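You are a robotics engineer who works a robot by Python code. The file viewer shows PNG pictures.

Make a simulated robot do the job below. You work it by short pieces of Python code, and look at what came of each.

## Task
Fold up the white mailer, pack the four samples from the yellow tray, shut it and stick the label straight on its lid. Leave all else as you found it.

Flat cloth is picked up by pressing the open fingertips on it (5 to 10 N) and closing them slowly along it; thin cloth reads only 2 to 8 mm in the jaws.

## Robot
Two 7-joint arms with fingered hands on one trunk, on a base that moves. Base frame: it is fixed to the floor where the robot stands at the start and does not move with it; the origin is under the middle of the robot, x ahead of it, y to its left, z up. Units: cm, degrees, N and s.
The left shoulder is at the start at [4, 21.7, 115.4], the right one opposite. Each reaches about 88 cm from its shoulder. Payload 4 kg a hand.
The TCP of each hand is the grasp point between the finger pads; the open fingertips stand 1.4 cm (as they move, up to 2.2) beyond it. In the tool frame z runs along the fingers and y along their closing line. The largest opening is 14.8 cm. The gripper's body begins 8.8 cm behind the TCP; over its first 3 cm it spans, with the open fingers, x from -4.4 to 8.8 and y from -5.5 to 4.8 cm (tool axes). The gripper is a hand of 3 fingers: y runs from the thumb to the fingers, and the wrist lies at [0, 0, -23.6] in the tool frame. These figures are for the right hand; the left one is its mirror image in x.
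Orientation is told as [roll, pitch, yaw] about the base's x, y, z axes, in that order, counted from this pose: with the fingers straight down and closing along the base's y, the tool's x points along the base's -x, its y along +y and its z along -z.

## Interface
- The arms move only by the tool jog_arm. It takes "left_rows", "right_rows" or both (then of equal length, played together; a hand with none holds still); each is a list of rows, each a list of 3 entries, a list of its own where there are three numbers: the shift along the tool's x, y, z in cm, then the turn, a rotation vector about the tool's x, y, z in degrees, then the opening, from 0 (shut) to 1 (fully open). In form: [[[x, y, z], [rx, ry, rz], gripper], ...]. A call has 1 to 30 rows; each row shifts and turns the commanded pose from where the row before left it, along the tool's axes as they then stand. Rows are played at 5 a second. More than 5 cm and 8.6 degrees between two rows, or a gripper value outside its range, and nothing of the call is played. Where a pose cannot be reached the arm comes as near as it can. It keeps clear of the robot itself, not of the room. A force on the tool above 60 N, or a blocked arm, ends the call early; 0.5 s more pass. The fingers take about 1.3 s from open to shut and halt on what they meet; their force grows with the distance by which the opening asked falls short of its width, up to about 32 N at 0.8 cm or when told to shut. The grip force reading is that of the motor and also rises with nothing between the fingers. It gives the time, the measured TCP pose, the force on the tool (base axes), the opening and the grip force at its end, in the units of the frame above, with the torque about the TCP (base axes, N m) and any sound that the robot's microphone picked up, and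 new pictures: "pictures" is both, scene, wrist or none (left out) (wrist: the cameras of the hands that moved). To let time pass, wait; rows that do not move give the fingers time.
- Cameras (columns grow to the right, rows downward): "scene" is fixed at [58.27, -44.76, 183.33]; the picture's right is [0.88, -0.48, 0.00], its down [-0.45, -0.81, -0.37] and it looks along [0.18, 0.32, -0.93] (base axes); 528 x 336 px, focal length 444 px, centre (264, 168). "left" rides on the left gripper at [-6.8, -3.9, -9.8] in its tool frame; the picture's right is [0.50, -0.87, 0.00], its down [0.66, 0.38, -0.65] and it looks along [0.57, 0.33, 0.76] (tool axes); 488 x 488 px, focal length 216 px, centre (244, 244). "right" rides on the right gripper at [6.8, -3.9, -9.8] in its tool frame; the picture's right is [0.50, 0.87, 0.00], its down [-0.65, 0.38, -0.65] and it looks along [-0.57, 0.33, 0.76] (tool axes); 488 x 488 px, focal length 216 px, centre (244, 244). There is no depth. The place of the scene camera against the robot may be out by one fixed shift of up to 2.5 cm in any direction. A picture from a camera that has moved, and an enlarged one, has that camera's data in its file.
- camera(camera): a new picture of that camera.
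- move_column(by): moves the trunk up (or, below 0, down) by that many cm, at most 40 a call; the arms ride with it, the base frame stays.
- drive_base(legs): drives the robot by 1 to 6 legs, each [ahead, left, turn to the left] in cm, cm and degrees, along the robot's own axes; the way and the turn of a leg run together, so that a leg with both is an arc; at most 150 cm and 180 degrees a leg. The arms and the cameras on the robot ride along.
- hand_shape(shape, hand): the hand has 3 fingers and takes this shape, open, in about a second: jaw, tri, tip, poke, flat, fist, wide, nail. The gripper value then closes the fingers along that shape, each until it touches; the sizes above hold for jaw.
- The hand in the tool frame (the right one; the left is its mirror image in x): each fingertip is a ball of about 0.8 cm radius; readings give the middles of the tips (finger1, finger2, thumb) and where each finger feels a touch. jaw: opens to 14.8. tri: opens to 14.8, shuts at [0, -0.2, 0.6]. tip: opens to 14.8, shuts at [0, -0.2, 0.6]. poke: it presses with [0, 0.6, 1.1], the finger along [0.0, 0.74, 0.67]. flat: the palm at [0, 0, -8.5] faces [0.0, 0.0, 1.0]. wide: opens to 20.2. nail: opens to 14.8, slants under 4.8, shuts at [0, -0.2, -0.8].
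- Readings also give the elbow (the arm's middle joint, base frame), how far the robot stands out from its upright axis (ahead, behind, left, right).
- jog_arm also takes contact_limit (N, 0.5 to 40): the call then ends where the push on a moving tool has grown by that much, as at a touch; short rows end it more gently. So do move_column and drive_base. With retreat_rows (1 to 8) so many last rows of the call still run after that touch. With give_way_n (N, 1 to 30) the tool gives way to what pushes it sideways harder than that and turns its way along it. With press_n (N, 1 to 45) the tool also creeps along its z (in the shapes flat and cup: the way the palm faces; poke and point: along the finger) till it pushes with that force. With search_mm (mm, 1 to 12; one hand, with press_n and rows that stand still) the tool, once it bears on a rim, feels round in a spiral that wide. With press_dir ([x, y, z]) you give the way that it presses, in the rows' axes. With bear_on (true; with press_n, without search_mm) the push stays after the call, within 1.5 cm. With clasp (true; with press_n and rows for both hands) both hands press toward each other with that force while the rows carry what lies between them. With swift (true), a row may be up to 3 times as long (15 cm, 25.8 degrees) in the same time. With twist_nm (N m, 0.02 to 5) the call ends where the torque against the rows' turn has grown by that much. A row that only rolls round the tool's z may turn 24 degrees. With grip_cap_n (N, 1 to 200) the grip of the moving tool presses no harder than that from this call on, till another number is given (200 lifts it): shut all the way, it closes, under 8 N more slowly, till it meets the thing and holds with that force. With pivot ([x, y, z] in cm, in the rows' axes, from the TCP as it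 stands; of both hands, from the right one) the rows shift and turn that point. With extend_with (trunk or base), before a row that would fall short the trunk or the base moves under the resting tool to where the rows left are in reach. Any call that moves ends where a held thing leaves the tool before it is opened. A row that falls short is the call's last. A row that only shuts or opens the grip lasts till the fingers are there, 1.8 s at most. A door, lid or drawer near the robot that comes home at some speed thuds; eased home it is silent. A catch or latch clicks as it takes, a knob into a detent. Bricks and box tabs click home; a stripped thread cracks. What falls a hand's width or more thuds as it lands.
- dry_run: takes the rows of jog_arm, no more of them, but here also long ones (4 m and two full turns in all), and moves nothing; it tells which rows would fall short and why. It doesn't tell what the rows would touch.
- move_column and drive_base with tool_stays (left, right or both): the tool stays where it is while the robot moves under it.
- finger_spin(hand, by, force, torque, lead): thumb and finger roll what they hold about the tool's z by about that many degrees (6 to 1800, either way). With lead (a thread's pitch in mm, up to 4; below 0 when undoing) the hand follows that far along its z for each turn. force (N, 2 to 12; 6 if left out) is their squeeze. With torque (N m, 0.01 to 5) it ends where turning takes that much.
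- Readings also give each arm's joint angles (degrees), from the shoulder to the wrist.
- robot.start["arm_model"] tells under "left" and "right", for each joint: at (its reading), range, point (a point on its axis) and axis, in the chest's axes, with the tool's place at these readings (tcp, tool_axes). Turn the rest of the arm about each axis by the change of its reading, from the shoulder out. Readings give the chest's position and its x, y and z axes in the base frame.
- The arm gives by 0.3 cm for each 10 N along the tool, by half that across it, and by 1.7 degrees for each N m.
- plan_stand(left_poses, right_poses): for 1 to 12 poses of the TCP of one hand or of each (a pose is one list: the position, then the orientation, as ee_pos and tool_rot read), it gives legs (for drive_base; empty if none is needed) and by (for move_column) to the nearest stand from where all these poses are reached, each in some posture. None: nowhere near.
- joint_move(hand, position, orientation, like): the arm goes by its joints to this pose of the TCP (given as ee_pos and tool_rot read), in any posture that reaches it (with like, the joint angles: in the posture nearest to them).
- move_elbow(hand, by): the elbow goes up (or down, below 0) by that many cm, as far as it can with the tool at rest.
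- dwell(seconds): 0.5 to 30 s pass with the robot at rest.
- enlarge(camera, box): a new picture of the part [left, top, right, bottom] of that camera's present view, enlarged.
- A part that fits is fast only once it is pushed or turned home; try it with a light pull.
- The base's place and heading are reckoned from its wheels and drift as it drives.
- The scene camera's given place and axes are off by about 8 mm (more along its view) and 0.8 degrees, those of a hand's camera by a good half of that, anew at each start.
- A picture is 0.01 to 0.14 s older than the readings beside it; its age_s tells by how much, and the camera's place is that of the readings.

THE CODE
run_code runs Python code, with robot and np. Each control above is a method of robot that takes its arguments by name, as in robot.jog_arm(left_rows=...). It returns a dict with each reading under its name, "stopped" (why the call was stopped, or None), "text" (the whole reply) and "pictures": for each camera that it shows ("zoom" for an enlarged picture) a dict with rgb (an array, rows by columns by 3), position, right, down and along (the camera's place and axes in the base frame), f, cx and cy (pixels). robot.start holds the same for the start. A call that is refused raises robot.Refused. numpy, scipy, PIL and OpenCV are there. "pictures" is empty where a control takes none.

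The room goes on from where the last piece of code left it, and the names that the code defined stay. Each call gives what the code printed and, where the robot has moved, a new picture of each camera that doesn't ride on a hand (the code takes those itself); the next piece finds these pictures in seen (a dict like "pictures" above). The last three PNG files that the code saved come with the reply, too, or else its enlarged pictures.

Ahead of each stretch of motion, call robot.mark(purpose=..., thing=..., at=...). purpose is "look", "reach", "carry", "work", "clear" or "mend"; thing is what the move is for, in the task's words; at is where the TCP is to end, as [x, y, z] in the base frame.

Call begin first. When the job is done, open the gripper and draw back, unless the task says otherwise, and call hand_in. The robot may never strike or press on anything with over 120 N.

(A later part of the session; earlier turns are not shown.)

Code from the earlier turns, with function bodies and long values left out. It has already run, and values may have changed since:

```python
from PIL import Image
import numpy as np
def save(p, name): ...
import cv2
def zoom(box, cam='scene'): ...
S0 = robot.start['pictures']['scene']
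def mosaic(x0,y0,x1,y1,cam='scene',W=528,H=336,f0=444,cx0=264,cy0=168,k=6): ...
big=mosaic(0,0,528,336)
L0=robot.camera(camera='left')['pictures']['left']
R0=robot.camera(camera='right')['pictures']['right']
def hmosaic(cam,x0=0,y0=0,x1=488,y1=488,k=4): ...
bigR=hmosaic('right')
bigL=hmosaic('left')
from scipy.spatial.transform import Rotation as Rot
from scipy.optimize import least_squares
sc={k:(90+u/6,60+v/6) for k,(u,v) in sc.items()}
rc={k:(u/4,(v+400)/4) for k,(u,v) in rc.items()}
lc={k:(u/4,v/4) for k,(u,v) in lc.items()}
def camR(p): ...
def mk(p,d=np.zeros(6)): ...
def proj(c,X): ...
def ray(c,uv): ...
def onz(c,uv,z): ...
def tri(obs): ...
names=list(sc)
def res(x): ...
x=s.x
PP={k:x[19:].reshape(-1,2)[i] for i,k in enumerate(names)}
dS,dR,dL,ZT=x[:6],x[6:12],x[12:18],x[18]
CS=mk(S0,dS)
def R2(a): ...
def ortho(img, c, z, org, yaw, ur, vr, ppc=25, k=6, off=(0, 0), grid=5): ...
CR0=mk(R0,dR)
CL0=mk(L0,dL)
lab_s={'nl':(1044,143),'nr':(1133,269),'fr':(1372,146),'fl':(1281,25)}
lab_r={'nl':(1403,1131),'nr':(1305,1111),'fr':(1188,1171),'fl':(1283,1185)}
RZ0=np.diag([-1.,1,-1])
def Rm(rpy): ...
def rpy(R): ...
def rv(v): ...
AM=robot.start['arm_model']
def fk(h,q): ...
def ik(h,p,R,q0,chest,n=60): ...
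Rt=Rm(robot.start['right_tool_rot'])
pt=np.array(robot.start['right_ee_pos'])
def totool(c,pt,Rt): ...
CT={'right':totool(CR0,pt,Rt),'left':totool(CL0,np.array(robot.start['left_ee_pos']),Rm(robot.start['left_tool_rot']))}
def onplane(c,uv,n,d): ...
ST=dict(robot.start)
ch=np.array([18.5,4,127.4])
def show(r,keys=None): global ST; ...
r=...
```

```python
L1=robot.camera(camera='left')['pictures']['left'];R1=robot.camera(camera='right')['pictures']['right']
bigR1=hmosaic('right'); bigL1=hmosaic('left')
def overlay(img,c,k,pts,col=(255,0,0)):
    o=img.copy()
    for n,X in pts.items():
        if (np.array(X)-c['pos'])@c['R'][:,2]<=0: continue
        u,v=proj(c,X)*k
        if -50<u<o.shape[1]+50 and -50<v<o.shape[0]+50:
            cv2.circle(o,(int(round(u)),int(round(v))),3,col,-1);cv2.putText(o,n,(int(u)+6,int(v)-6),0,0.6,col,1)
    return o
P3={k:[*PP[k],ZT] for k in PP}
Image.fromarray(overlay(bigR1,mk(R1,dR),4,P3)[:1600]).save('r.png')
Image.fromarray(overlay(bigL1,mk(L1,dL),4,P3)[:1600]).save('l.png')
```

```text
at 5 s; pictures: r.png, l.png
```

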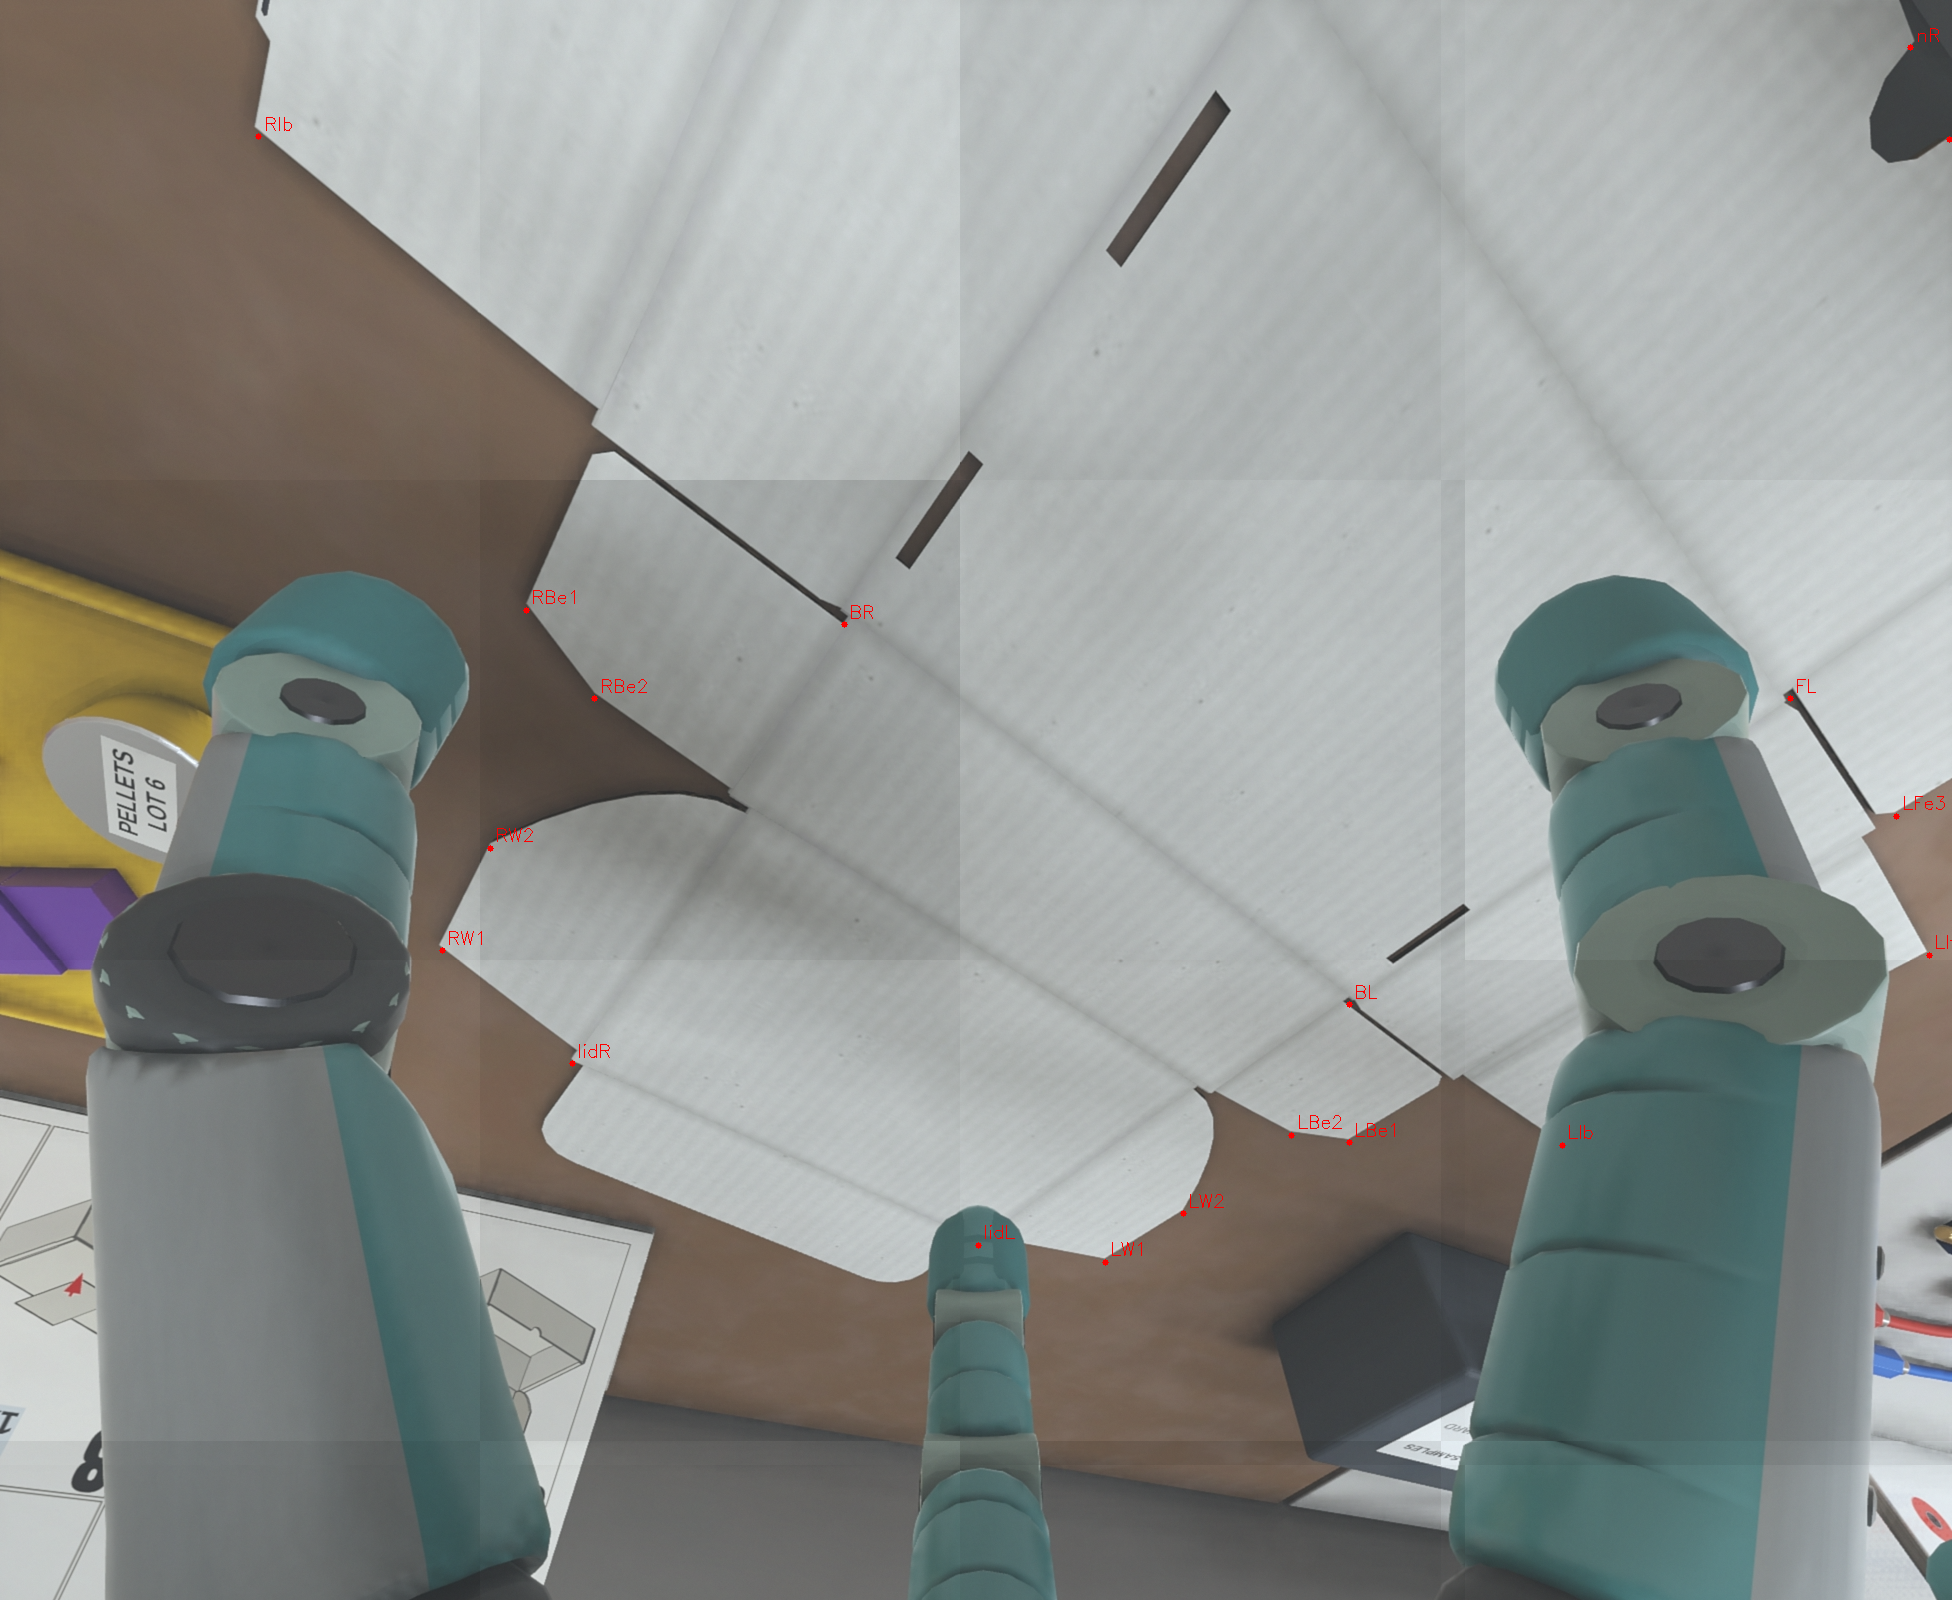

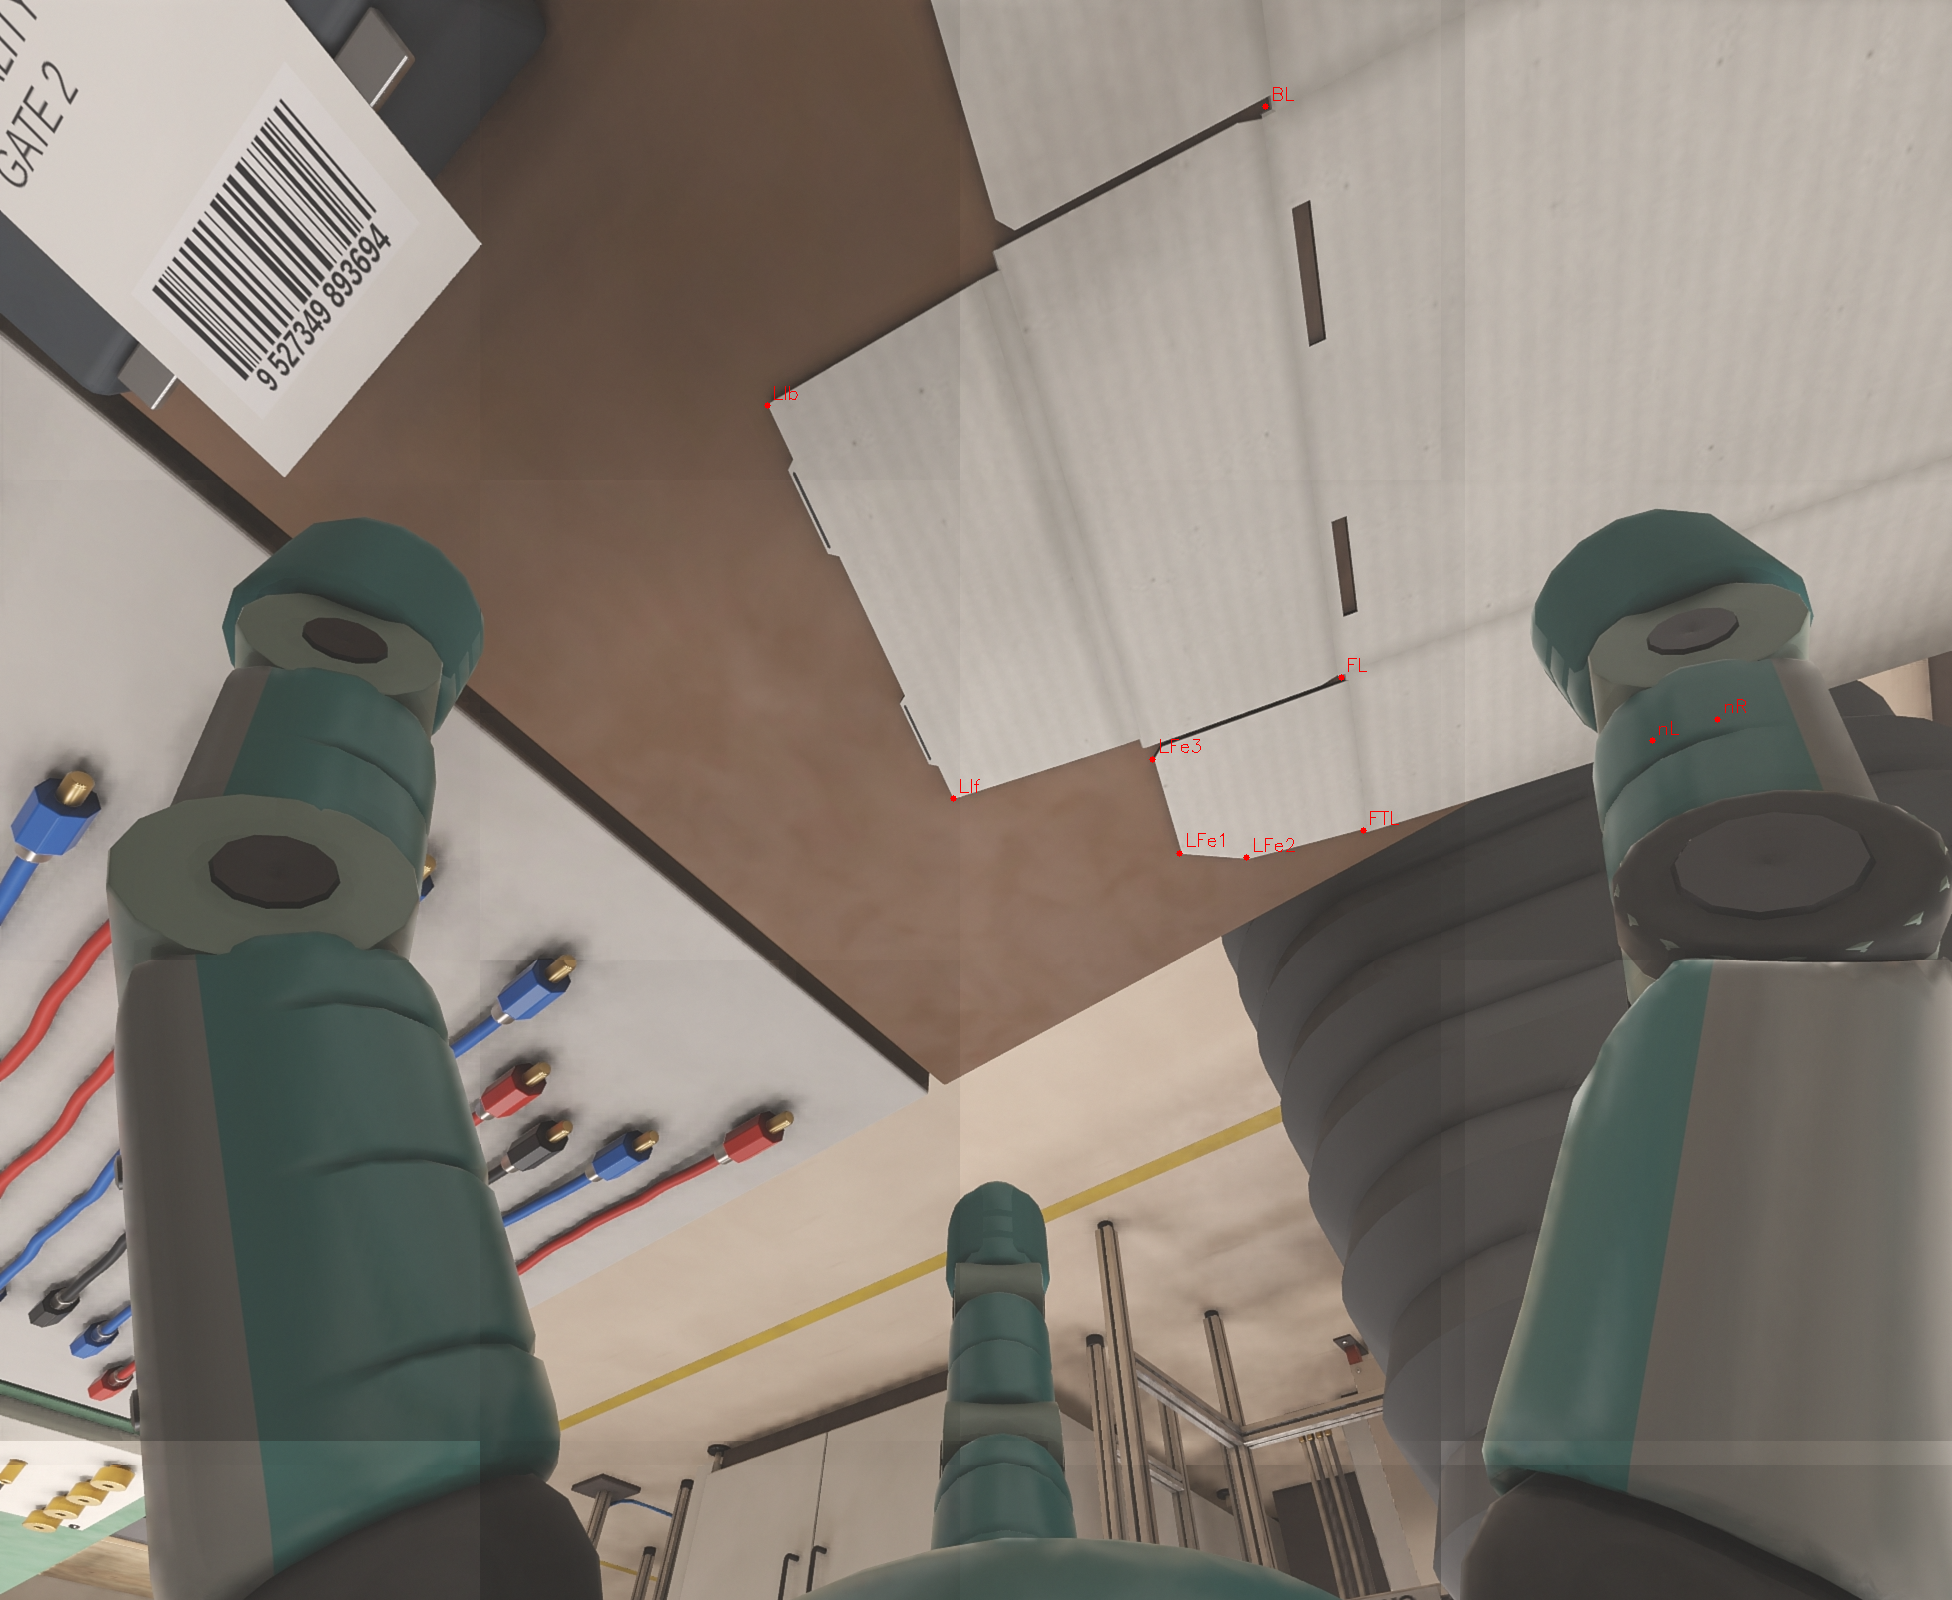

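```python
rc1={'RIb':(255,127),'BR':(845,620),'RBe1':(526,603),'RBe2':(592,692),'RW2':(489,843),'RW1':(439,946),'lidR':(571,1061),'BL':(1349,999),'FL':(1790,691),'LBe2':(1290,1131),'LBe1':(1349,1139),'LW2':(1184,1211),'LW1':(1106,1258),'LIf':(1928,953),'nR':(1914,40)}
lc1={'BL':(1271,104),'LIb':(767,404),'LIf':(953,799),'LFe3':(1153,759),'LFe1':(1180,853),'LFe2':(1246,858),'FTL':(1364,832),'FL':(1344,677)}
rc1={k:np.array(v)/4 for k,v in rc1.items()};lc1={k:np.array(v)/4 for k,v in lc1.items()}
def drift(c,d):
    R=rv([0,0,d[2]]);o=np.array([10,0,0]);return dict(c,pos=R@(c['pos']-o)+o+[d[0],d[1],0],R=R@c['R'])
def res(x):
    d=x[19:22];ex=x[22:34].reshape(4,3)
    def ad(c,e): return dict(c,R=rv(e)@c['R'])
    cs=mk(S0,x[:6]);z=x[18]
    cams=[(ad(drift(mk(R0,x[6:12]),d),ex[0]),rc),(ad(drift(mk(L0,x[12:18]),d),ex[1]),lc),(ad(mk(R1,x[6:12]),ex[2]),rc1),(ad(mk(L1,x[12:18]),ex[3]),lc1)]
    P=x[34:].reshape(-1,2);o=[]
    for i,k in enumerate(names):
        X=[*P[i],z]
        o+=list((proj(cs,X)-sc[k])/0.25)
        for c,ob in cams:
            if k in ob:o+=list((proj(c,X)-ob[k])/0.45)
    o+=list(x[:3]/1.5)+list(x[3:6]/0.6)+list(x[6:9]/0.3)+list(x[9:12]/0.35)+list(x[12:15]/0.3)+list(x[15:18]/0.35)+list(d/[.25,.25,.25])+list(ex.ravel()/0.08)
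    return np.array(o)
s=least_squares(res,np.r_[x[:19],np.zeros(15),x[19:]]);x2=s.x
print(np.round(x2[:22],2),np.sqrt(np.mean(s.fun**2)))
PP={k:x2[34:].reshape(-1,2)[i] for i,k in enumerate(names)}
dS,dR,dL,ZT=x2[:6],x2[6:12],x2[12:18],x2[18];CS=mk(S0,dS)
C0=np.mean([PP[k] for k in ('FL','FR','BL','BR')],0)
e=(PP['BL']-PP['FL'])+(PP['BR']-PP['FR']);e2=PP['LIf']+PP['LIb']-PP['RIf']-PP['RIb'];yaw0=np.degrees(np.arctan2(-e2[0],e2[1]));print(C0,yaw0,ZT)
for k in names: print(k,np.round((PP[k]-C0)@R2(yaw0),2),end='; ')
robot.mark(purpose='reach',thing='front wall of the white mailer',at=[42,-8,85])
r=robot.hand_shape(shape='nail',hand='right');show(r)
Image.fromarray(hmosaic('right',k=2)).save('r.png')
```

```text
[-1.290e+00 -7.000e-02  1.250e+00  2.500e-01 -8.000e-02  3.000e-02
 -1.600e-01 -5.000e-02  3.000e-02  3.700e-01  2.500e-01 -1.100e-01
 -7.000e-02  1.200e-01 -3.000e-02  9.000e-02 -3.100e-01  7.000e-02
  8.642e+01 -5.000e-02  3.000e-02 -1.000e-01] 0.3837590938287789
[58.30449785 -2.00208575] -8.169641751515613 86.41548127929846
FL [-7.79 11.55]; FR [ -7.79 -11.56]; BL [ 7.77 11.52]; BR [  7.81 -11.51]; LIf [-7.02 26.34]; LIb [ 7.02 26.32]; RIf [ -7.04 -26.33]; RIb [  7.04 -26.31]; LFe1 [-12.87  18.64]; LFe2 [-14.13  16.14]; LFe3 [-8.34 18.62]; FTL [-14.61  11.51]; RFe1 [-12.88 -18.61]; RFe2 [-14.18 -16.14]; RFe3 [ -8.3  -18.61]; FTR [-14.62 -11.5 ]; nL [-14.66   1.07]; nR [-14.61  -1.09]; RBe1 [ 12.91 -18.61]; RBe2 [ 14.17 -16.15]; LBe1 [12.87 18.62]; LBe2 [14.15 16.13]; RW1 [ 26.75 -16.74]; RW2 [ 21.25 -16.81]; LW1 [26.7  16.81]; LW2 [21.22 16.82]; lidR [ 29.56 -10.7 ]; lidL [29.59 10.62]; t: 5.9
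left_ee_pos: [62.4, 19.41, 106.94]
left_tool_rot: [0.0, 0.1, 0.1]
left_ft_force: [0.0, 0.0, 0.4]
left_torque: [-0.01, -0.02, -0.01]
left_finger_gap: 14.76
left_grasp_force: 0.1
left_shape: jaw
left_fingertips: [[-7.05, 4.08, 0.58], [7.09, 4.05, 0.62], [-0.01, -8.13, 0.56]]
left_elbow: [54.21, 46.19, 128.54]
right_ee_pos: [62.37, -11.46, 101.64]
right_tool_rot: [0.0, 0.1, 0.1]
right_ft_force: [0.4, 0.1, 0.2]
right_torque: [0.01, 0.02, -0.04]
right_finger_gap: 14.78
right_grasp_force: 0.0
right_shape: nail
right_fingertips: [[7.04, 4.07, 0.65], [-7.03, 4.07, 0.6], [-0.04, -8.21, 0.61]]
right_elbow: [53.87, -38.12, 122.57]
robot x, y, heading: [19.68, 3.81, 0.3]
chest position: [20.45, 4.0, 127.19]
at 6 s; pictures: scene, r.png
```

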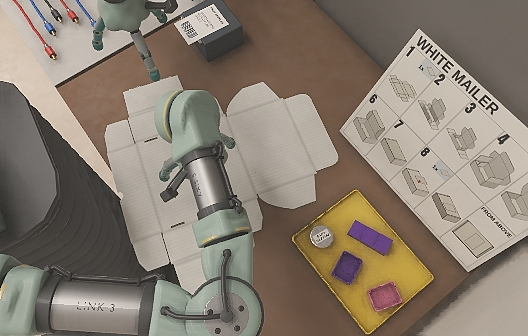

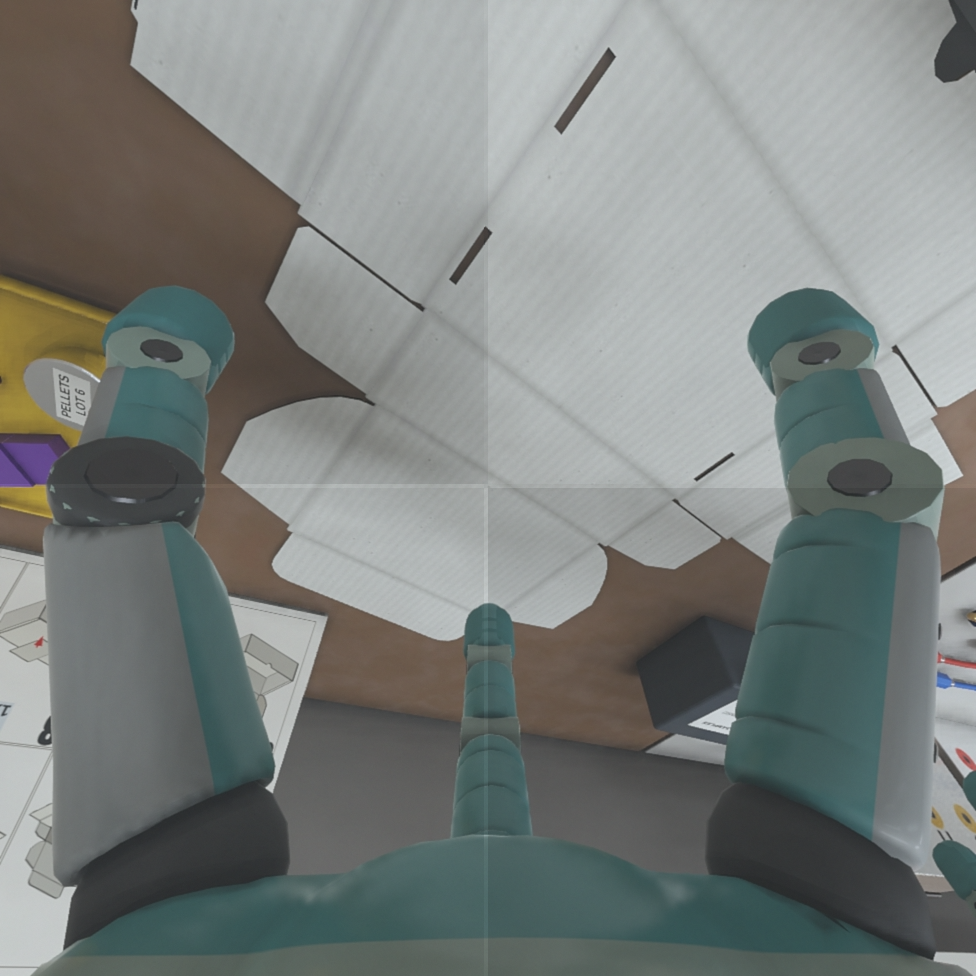

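```python
from scipy.spatial.transform import Slerp
from scipy.interpolate import PchipInterpolator
BX=dict(c=C0.copy(),yaw=yaw0,z=ZT)
def BR_(): return rv([0,0,BX['yaw']])
def B(u,v=None,w=None):
    p=np.array(u if v is None else [u,v,w],float); return p@BR_().T+[*BX['c'],BX['z']]
def toB(p): return (np.asarray(p,float)-[*BX['c'],BX['z']])@BR_()
def O(psi,lean=0,ldir=0,box=True):
    # yaw psi, then the wrist leans by lean toward direction ldir
    a=np.radians(ldir);R=rv(np.array([-np.sin(a),np.cos(a),0])*lean)@Rm([0,0,psi])
    return BR_()@R if box else R
GR={'left':1.0,'right':1.0}
def cur(h): return np.array(ST[h+'_ee_pos']),Rm(ST[h+'_tool_rot']),GR[h]
def tips(h):
    p,R,_=cur(h);return np.array(ST[h+'_fingertips'])@R.T+p
def at(tool_pt,world_pt,R): return np.asarray(world_pt)-R@np.asarray(tool_pt,float)
def cost(W,step,ang):
    return np.array([max(np.linalg.norm(b[0]-a[0])/step,np.degrees(Rot.from_matrix(a[1].T@b[1]).magnitude())/ang,abs(b[2]-a[2])/0.2,1e-3) for a,b in zip(W[:-1],W[1:])])
def sample(W,n,step,ang,ease=True):
    s=np.r_[0,np.cumsum(cost(W,step,ang))];t=np.arange(1,n+1)/n
    if ease:
        v=np.minimum(1,np.minimum(np.arange(n)+1,n-np.arange(n))/2.5);t=np.cumsum(v)/v.sum()
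    t=np.clip(t*s[-1],0,s[-1])
    P=PchipInterpolator(s,np.array([w[0] for w in W]))(t);Rs=Slerp(s,Rot.from_matrix(np.array([w[1] for w in W])))(t).as_matrix();G=np.interp(t,s,[w[2] for w in W])
    return [(P[i],Rs[i],float(G[i])) for i in range(n)]
def torows(start,poses):
    p,R=start[0],start[1];rows=[]
    for P,RR,g in poses:
        rows.append([(R.T@(P-p)).round(4).tolist(),np.degrees(Rot.from_matrix(R.T@RR).as_rotvec()).round(4).tolist(),float(np.clip(g,0,1))]);p,R=P,RR
    return rows
def plan(left=None,right=None,step=3.5,ang=7.5,ease=True,start=None,hold=0):
    Ws={h:[(start or {}).get(h) or cur(h)]+[(np.array(a,float),b,c) for a,b,c in w] for h,w in (('left',left),('right',right)) if w}
    n=int(np.ceil(max(cost(W,step,ang).sum() for W in Ws.values())+(1.6 if ease else 0)))
    out={}
    for h,W in Ws.items():
        ps=sample(W,max(n,1),step,ang,ease);out[h]=(W[0],ps+[ps[-1]]*hold)
    return out
CMD={}
def brief(r):
    ST.update({k:v for k,v in r.items() if k not in('pictures','text')})
    known=('t:','left_','right_','trunk','robot x','stands out','chest')
    ex=[l for l in r['text'].split('\n') if not l.startswith(known) or 'touch' in l or 'mean' in l]
    print('t',r.get('t'),'stopped',r['stopped'],ex)
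def state(hs=('left','right')):
    for h in hs:
        print(h,'tcpB',toB(ST[h+'_ee_pos']).round(2),'rot',ST[h+'_tool_rot'],'F',(np.array(ST[h+'_ft_force'])@BR_()).round(1),'gap',ST[h+'_finger_gap'],'gf',ST[h+'_grasp_force'],'\n   tipsB',toB(tips(h)).round(2).tolist(),'tool',ST[h+'_fingertips'],'\n   q',ST[h+'_joint angles'],'elbow',ST[h+'_elbow'])
def dry(pl):
    rows={h+'_rows':torows(*pl[h])[:30] for h in pl};n=len(next(iter(pl.values()))[1])
    t=robot.dry_run(**rows)['text'];print('rows',n,'|',' / '.join(l for l in t.split('\n') if 'fingertips at' not in l));return 'every row is in reach' in t
def run(pl,**kw):
    rows={h:torows(*pl[h]) for h in pl};n=len(next(iter(rows.values())));k=int(np.ceil(n/30));m=int(np.ceil(n/k))
    for i in range(0,n,m):
        r=robot.jog_arm(**{h+'_rows':rows[h][i:i+m] for h in rows},**kw);brief(r)
        for h in rows: GR[h]=rows[h][i:i+m][-1][2];CMD[h]=pl[h][1][min(i+m,n)-1]
        if r['stopped']: break
    for h in pl:
        p,R,_=cur(h);print('  ',h,'err',((p-pl[h][1][-1][0])@BR_()).round(2),round(np.degrees(Rot.from_matrix(R.T@pl[h][1][-1][1]).magnitude()),1))
    return r
def go(left=None,right=None,step=3.5,ang=7.5,ease=True,start=None,hold=0,**kw):
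    pl=plan(left,right,step,ang,ease,start,hold)
    if not dry(pl): raise Exception('not in reach')
    return run(pl,**kw)
def hcam(h):
    p=robot.camera(camera=h)['pictures'][h];return mk(p,dR if h=='right' else dL),np.asarray(p['rgb']).astype(np.uint8)
RL=O(120,25,90)
pL=at([2.05*np.cos(np.radians(210)),2.05*np.sin(np.radians(210)),0.6],B(2,8.5,0.8+1.2),RL)
RR=O(30,0,0)
pR=B(-14.3,-7.5,4.5)
print(pL,pR)
robot.mark(purpose='reach',thing='front wall of the white mailer',at=pR.tolist())
r=go(left=[(pL+[0,1,6],O(100,20,90),0.5),(pL,RL,0.45)],right=[(pR+[4,0,4],RR,0.3),(pR,RR,0.28)])
state()
Image.fromarray(np.hstack([hmosaic('left',k=2),hmosaic('right',k=2)])).save('h.png')
```

```text
[61.26410251  4.53936602 89.82563339] [43.08383546 -7.39387917 90.91548128]
rows 17 | right hand would fall short: row 13, 14, 15, 17 (row 13: joint 4 at its end (1 is at the shoulder); short by 0.8 cm and 0.0 degrees; the last pose is in reach with the trunk moved by 5.0 cm; with extend_with the robot looks for a place from which the rows are in reach)
Traceback (most recent call last):
  File "code12", line 72, in <module>
    r=go(left=[(pL+[0,1,6],O(100,20,90),0.5),(pL,RL,0.45)],right=[(pR+[4,0,4],RR,0.3),(pR,RR,0.28)])
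  File "code12", line 62, in go
    if not dry(pl): raise Exception('not in reach')
                    ^^^^^^^^^^^^^^^^^^^^^^^^^^^^^^^
Exception: not in reach
at 6 s; pictures: scene
```

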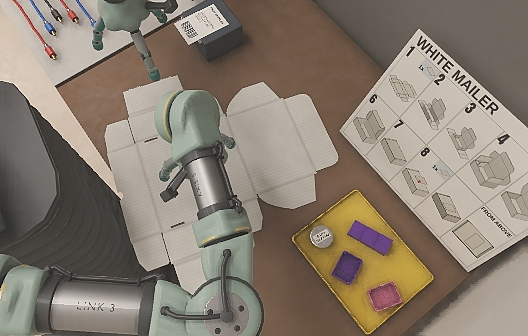

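```python
RR=O(30,0,0)
pR=B(-14.0,-4.5,2.8)
robot.mark(purpose='reach',thing='front wall of the white mailer',at=pR.tolist())
r=go(left=[(pL+[0,1,6],O(100,20,90),0.5),(pL,RL,0.45)],right=[(pR+[5,0,2.5],RR,0.3),(pR,RR,0.28)])
state()
Image.fromarray(np.hstack([hmosaic('left',k=2),hmosaic('right',k=2)])).save('h.png')
```

```text
rows 17 | right hand would fall short: row 17 (row 17: the arm would meet the robot's body; short by 0.3 cm and 0.0 degrees; the last pose is in reach with the trunk moved by -30.0 cm; with extend_with the robot looks for a place from which the rows are in reach)
Traceback (most recent call last):
  File "code13", line 5, in <module>
    r=go(left=[(pL+[0,1,6],O(100,20,90),0.5),(pL,RL,0.45)],right=[(pR+[5,0,2.5],RR,0.3),(pR,RR,0.28)])
  File "code12", line 62, in go
    if not dry(pl): raise Exception('not in reach')
                    ^^^^^^^^^^^^^^^^^^^^^^^^^^^^^^^
Exception: not in reach
at 6 s; pictures: scene
```

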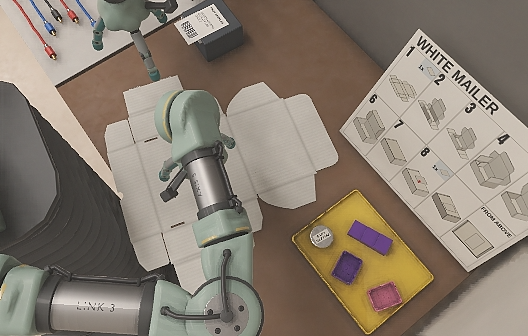

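```python
RL=O(165,40,135)
def midtips(r,d): return [r/2*np.cos(np.radians(d)),r/2*np.sin(np.radians(d)),0.6]
pL=at(midtips(4.1,210),B(-2.5,6,0.8+1.2),RL)
RR=O(0,4,270)
pR=B(23.5,-15.2,2.8)
robot.mark(purpose='reach',thing='back wall and lid of the white mailer',at=pR.tolist())
r=go(left=[(pL+[0,2,7],O(120,28,135),0.5),(pL,RL,0.45)],right=[(pR+[-4,1,4],RR,0.3),(pR,RR,0.28)],ang=8.2)
state()
Image.fromarray(np.hstack([hmosaic('left',k=2),hmosaic('right',k=2)])).save('h.png')
```

```text
rows 22 | left hand would fall short: row 19, 20, 21, 22 (row 19: joint 5 at its end (1 is at the shoulder); short by 1.2 cm and 7.0 degrees; another posture of the arm reaches the last pose; with extend_with the robot looks for a place from which the rows are in reach)
Traceback (most recent call last):
  File "code14", line 8, in <module>
    r=go(left=[(pL+[0,2,7],O(120,28,135),0.5),(pL,RL,0.45)],right=[(pR+[-4,1,4],RR,0.3),(pR,RR,0.28)],ang=8.2)
  File "code12", line 62, in go
    if not dry(pl): raise Exception('not in reach')
                    ^^^^^^^^^^^^^^^^^^^^^^^^^^^^^^^
Exception: not in reach
at 6 s; pictures: scene
```

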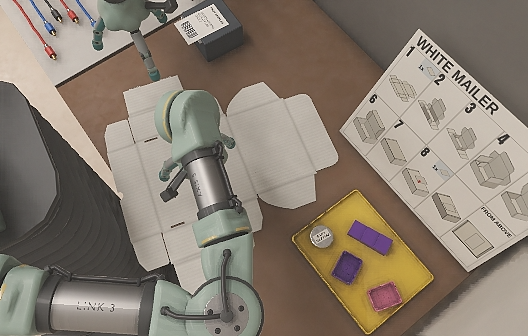

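```python
def chest(): return np.array(ST['chest position'])+[0.3,0,-0.3]
def track(h,poses,q=None,ch=None):
    q=np.array(ST[h+'_joint angles'] if q is None else q,float);ch=chest() if ch is None else ch;out=[]
    for p,R,*_ in poses:
        q,e,pts=ik(h,p,R,q,ch);out.append((q.copy(),e,pts[3]))
    return out
rng=np.random.default_rng(0)
def sols(h,p,R,n=40,ch=None):
    rg=np.array(AM[h]['range']);out=[]
    for i in range(n):
        q0=rg[:,0]+(rg[:,1]-rg[:,0])*rng.uniform(.15,.85,7);q0[:4]=np.array([60,35,-70,100])+rng.normal(0,25,4)
        q,e,pts=ik(h,p,R,np.clip(q0,rg[:,0]+3,rg[:,1]-3),chest() if ch is None else ch,40)
        if e<0.1: out.append((q,pts[3]))
    return out
for lean,ld in [(0,0),(25,90),(45,90),(20,135),(30,135),(40,135),(25,180),(45,180),(25,270),(25,0)]:
    R=O(120,lean,ld);S=sols('left',B(-2,6,2),R,30)
    for br in (1,-1):
        s=sorted([x for x in S if x[0][5]*br>0 and x[0][2]<0],key=lambda x:x[1][2])
        print(lean,ld,br,[(x[0].round().astype(int).tolist(),x[1].round().astype(int).tolist()) for x in ([s[0],s[-1]] if s else [])])
```

```text
0 0 1 [([42, 9, -62, 111, 154, 162, 28], [50, 29, 101]), ([108, -9, -145, 111, -98, 35, 122], [59, 18, 136])]
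0 0 -1 [([42, 9, -62, 111, 119, -162, -7], [50, 29, 101]), ([108, -9, -145, 111, 100, -35, -40], [59, 19, 136])]
25 90 1 [([22, 7, -30, 115, 162, 151, 13], [40, 28, 94]), ([100, 13, -141, 115, -117, 20, 128], [60, 32, 131])]
25 90 -1 [([29, 16, -42, 115, 100, -129, -49], [43, 34, 97]), ([98, 16, -138, 115, 76, -24, -45], [60, 34, 130])]
45 90 1 [([21, 21, -34, 111, -145, 104, 39], [39, 37, 96]), ([93, 23, -144, 111, 50, 5, -45], [59, 38, 127])]
45 90 -1 [([38, 35, -61, 111, 98, -73, -80], [45, 44, 103]), ([83, 32, -127, 111, 103, -15, -94], [56, 43, 122])]
20 135 1 [([25, 13, -49, 125, 157, 139, 33], [42, 32, 95]), ([65, 25, -96, 125, -160, 91, 98], [55, 38, 112])]
20 135 -1 [([32, 18, -57, 125, 82, -129, -38], [45, 34, 98]), ([94, 12, -132, 125, 57, -57, -9], [60, 31, 128])]
30 135 1 [([0, -21, -10, 129, 123, 145, -29], [27, 12, 93]), ([0, -21, -10, 129, 123, 145, -29], [27, 12, 93])]
30 135 -1 [([32, 26, -63, 129, 66, -107, -46], [44, 39, 99]), ([98, 8, -145, 129, 28, -55, 18], [61, 29, 130])]
40 135 1 [([0, 2, -23, 132, 162, 116, 15], [27, 26, 90]), ([0, 2, -23, 132, 162, 116, 15], [27, 26, 90])]
40 135 -1 [([10, 18, -40, 132, 57, -103, -72], [33, 35, 93]), ([91, 14, -145, 132, 15, -64, 23], [60, 33, 125])]
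25 180 1 []
25 180 -1 [([6, -9, -39, 127, 46, -151, -67], [30, 18, 92]), ([93, -1, -133, 127, 67, -84, 11], [61, 23, 127])]
45 180 1 [([15, 12, -67, 130, 115, 126, 39], [35, 31, 92]), ([35, 17, -89, 130, 119, 138, 57], [45, 33, 98])]
45 180 -1 [([-11, -7, -39, 130, 1, -100, -102], [20, 19, 91]), ([88, -12, -145, 130, 64, -115, 45], [59, 16, 123])]
25 270 1 [([76, -3, -108, 97, -147, 125, 82], [59, 21, 118]), ([95, -13, -130, 97, -111, 87, 102], [59, 15, 128])]
25 270 -1 [([62, -1, -91, 97, 134, -162, 11], [56, 22, 110]), ([103, -21, -141, 97, 125, -70, -36], [57, 11, 132])]
25 0 1 [([67, 10, -88, 86, -129, 118, 59], [58, 29, 113]), ([101, -8, -145, 86, -51, 59, 59], [60, 19, 131])]
25 0 -1 [([58, 9, -76, 86, 132, -135, -32], [56, 28, 109]), ([99, -5, -140, 86, 155, -63, -83], [60, 21, 130])]
at 6 s; pictures: none, as the robot has not moved
```

```python
def jsim(h,q1,q0=None):
    q0=np.array(ST[h+'_joint angles'] if q0 is None else q0)
    for t in np.linspace(0,1,9):
        p,R,pts,_=fk(h,q0+(q1-q0)*t);print(round(t,2),(p+chest()).round(),R[:,2].round(2),'elbow',(pts[3]+chest()).round())
pL2=pL+[0,0,9]
S=[x for x in sols('left',pL2,RL,80) if x[0][5]<0 and x[0][2]<0]
for q,e in sorted(S,key=lambda x:x[1][2])[::3]: print(q.round(),e.round())
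qL=min(S,key=lambda x:abs(x[1][2]-118))[0];print(qL.round());jsim('left',qL)
ps=[(pR,RR)]+[(B(7.65+16*np.cos(np.radians(t)),-14.5,16*np.sin(np.radians(t))+1),O(min(t,90),4+49*min(t,90)/90,270)) for t in range(0,121,15)]
for q,e,el in track('right',ps): print(q.round(),round(e,2),el.round())
```

```text
[  16.   -2.  -25.  142.   97. -162.    6.] [37. 23. 93.]
[  26.   13.  -40.  142.   85. -136.    5.] [42. 32. 96.]
[  45.   28.  -63.  142.   73. -109.   12.] [ 49.  40. 104.]
[  50.   30.  -69.  142.   71. -104.   15.] [ 50.  41. 107.]
[  54.   31.  -74.  142.   69. -100.   17.] [ 51.  42. 108.]
[ 62.  32. -83. 142.  65. -93.  20.] [ 53.  43. 112.]
[ 65.  32. -87. 142.  63. -91.  22.] [ 54.  43. 114.]
[ 70.  32. -92. 142.  61. -87.  25.] [ 55.  43. 116.]
[ 73.  32. -96. 142.  59. -85.  27.] [ 55.  43. 117.]
[  76.   32. -100.  142.   57.  -82.   29.] [ 56.  42. 119.]
[  83.   30. -108.  142.   53.  -77.   34.] [ 57.  42. 122.]
[  98.   24. -125.  142.   41.  -67.   49.] [ 59.  38. 130.]
[ 103.   20. -132.  142.   35.  -63.   57.] [ 59.  36. 133.]
[ 111.   11. -142.  142.   24.  -60.   73.] [ 59.  31. 138.]
[ 75.  32. -98. 142.  58. -83.  28.]
0.0 [ 62.  19. 107.] [ 0.01 -0.   -1.  ] elbow [ 55.  46. 128.]
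0.12 [ 56.  11. 107.] [-0.2  -0.31 -0.93] elbow [ 55.  46. 127.]
0.25 [ 50.   4. 110.] [-0.4  -0.59 -0.7 ] elbow [ 55.  45. 126.]
0.38 [ 47.  -2. 115.] [-0.45 -0.81 -0.38] elbow [ 55.  45. 125.]
0.5 [ 49.  -6. 120.] [-0.31 -0.95 -0.1 ] elbow [ 56.  44. 123.]
0.62 [ 54.  -8. 121.] [-0.03 -1.   -0.01] elbow [ 56.  44. 122.]
0.75 [ 58.  -7. 116.] [ 0.25 -0.95 -0.16] elbow [ 56.  43. 121.]
0.88 [ 60.  -3. 107.] [ 0.4  -0.79 -0.47] elbow [ 56.  43. 119.]
1.0 [57.  3. 99.] [ 0.39 -0.51 -0.77] elbow [ 56.  42. 118.]
[  70.   33.  -80.   68. -131.   97.  103.] 0.01 [ 55. -35. 117.]
[  69.   31.  -80.   65. -131.   95.  103.] 0.0 [ 55. -34. 116.]
[  70.   37.  -77.   71. -124.   93.   87.] 0.0 [ 54. -37. 117.]
[  70.   43.  -73.   78. -116.   92.   73.] 0.0 [ 52. -40. 118.]
[  68.   49.  -69.   86. -109.   89.   59.] 0.0 [ 49. -43. 119.]
[  64.   55.  -64.   95. -101.   84.   46.] 0.0 [ 45. -46. 118.]
[ 57.  62. -59. 103. -92.  76.  32.] 0.0 [ 42. -49. 118.]
[ 47.  68. -53. 110. -81.  67.  15.] 0.0 [ 37. -51. 117.]
[ 42.  73. -52. 119. -80.  60.  18.] 0.01 [ 34. -52. 119.]
[ 36.  77. -53. 125. -80.  52.  20.] 0.01 [ 32. -53. 120.]
at 6 s; pictures: none, as the robot has not moved
```

```python
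robot.mark(purpose='reach',thing='back wall and lid of the white mailer',at=pR.tolist())
r=go(right=[(pR+[-4,1,4],RR,0.3),(pR,RR,0.28)])
pL2=pL+[2,1,7]
qL,e,_=ik('left',pL2,RL,qL,chest());print(qL.round(),e)
robot.mark(purpose='reach',thing='base of the white mailer',at=pL2.tolist())
r=robot.joint_move(hand='left',position=pL2.tolist(),orientation=rpy(RL).tolist(),like=qL.tolist());brief(r)
state()
Image.fromarray(np.hstack([hmosaic('left',k=2),hmosaic('right',k=2)])).save('h.png')
```

```text
rows 9 | every row is in reach
t 9.2 stopped None ["right joints allow a turn about the tool's z of: [80.0, -280.0]"]
   right err [-0.19  0.08  0.21] 0.3
[ 72.  35. -98. 138.  55. -77.  21.] 0.008953199919394726
t 15.2 stopped None []
left tcpB [ 0.21  6.37 10.74] rot [22.9, 33.9, 164.0] F [-0.4 -0.8 -0.4] gap 14.76 gf 0.0 
   tipsB [[-6.71, 3.3, 7.69], [4.95, 1.71, 15.53], [3.23, 13.29, 7.68]] tool [[-7.05, 4.08, 0.58], [7.09, 4.05, 0.62], [-0.01, -8.13, 0.56]] 
   q [71.4, 34.8, -97.9, 137.4, 53.9, -76.6, 20.2] elbow [53.75, 44.33, 116.9]
right tcpB [ 23.31 -15.12   3.02] rot [3.8, 0.1, -8.0] F [-0.6 -0.2  0.8] gap 4.03 gf 0.1 
   tipsB [[20.86, -13.74, 3.88], [25.79, -13.71, 3.95], [23.31, -18.08, 3.63]] tool [[2.45, 1.44, -0.76], [-2.48, 1.46, -0.83], [0.01, -2.91, -0.8]] 
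   q [70.5, 33.6, -80.3, 69.3, -131.2, 96.3, 103.7] elbow [54.33, -35.22, 117.49]
at 15 s; pictures: scene, h.png
```

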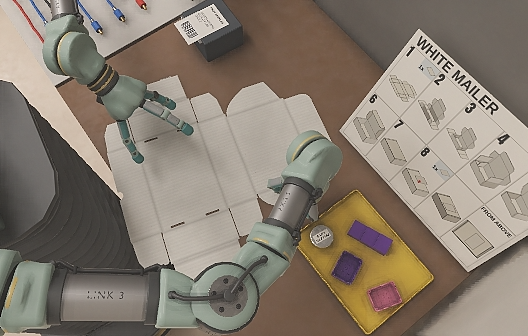

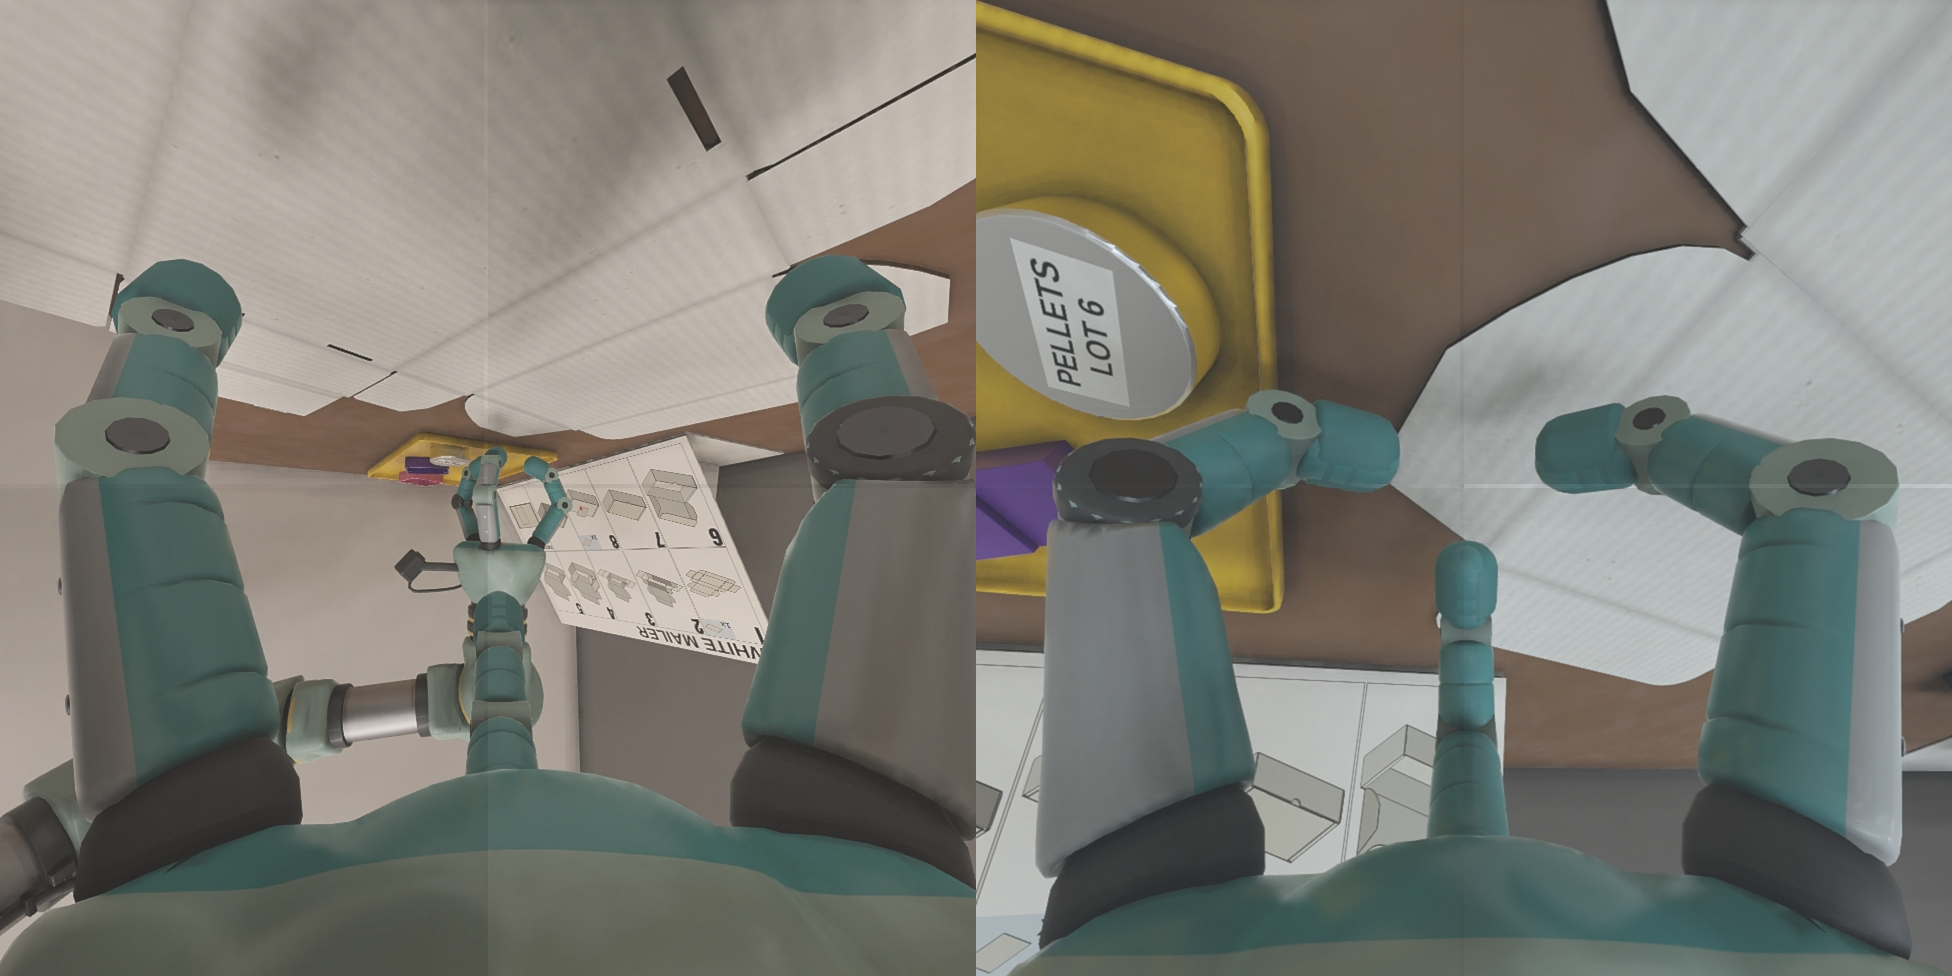

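```python
a=zoom([205,212,286,293],'left')['rgb'];b=zoom([150,180,231,261],'right')['rgb'];c=zoom([205,255,286,336],'right')['rgb'];d=zoom([250,225,350,325],'left')['rgb']
Image.fromarray(np.vstack([np.hstack([np.rot90(a,2),b]),np.hstack([c,np.rot90(d,2)])]).astype(np.uint8)).resize((1600,1600),Image.BICUBIC).save('z.png')
cR,imR=hcam('right');pt,Rt,_=cur('right');CT['right']=totool(cR,pt,Rt)
for nm,uv in [('dip',(1286-976,412)),('pip',(1132-976,476))]:
    print(nm,onplane(CT['right'],np.array(uv)/2,[1,0,0],0.9).round(2))
for nm,uv in [('tipend',(1400-976,455)),('tiptop',(1375-976,413)),('tipbot',(1375-976,491))]:
    print(nm,onplane(CT['right'],np.array(uv)/2,[1,0,0],0.0).round(2))
print(proj(CT['right'],ST['right_fingertips'])*2+[976,0])
```

```text
dip [ 0.9  -4.97 -2.01]
pip [ 0.9  -6.28 -4.92]
tipend [ 0.   -2.18 -0.5 ]
tiptop [ 0.   -3.11  0.86]
tipbot [-0.  -2.6 -2.2]
[[1568.4496248   451.65461647]
 [1470.16266173  562.52860108]
 [1372.41157188  449.94368799]]
at 15 s; pictures: z.png
```

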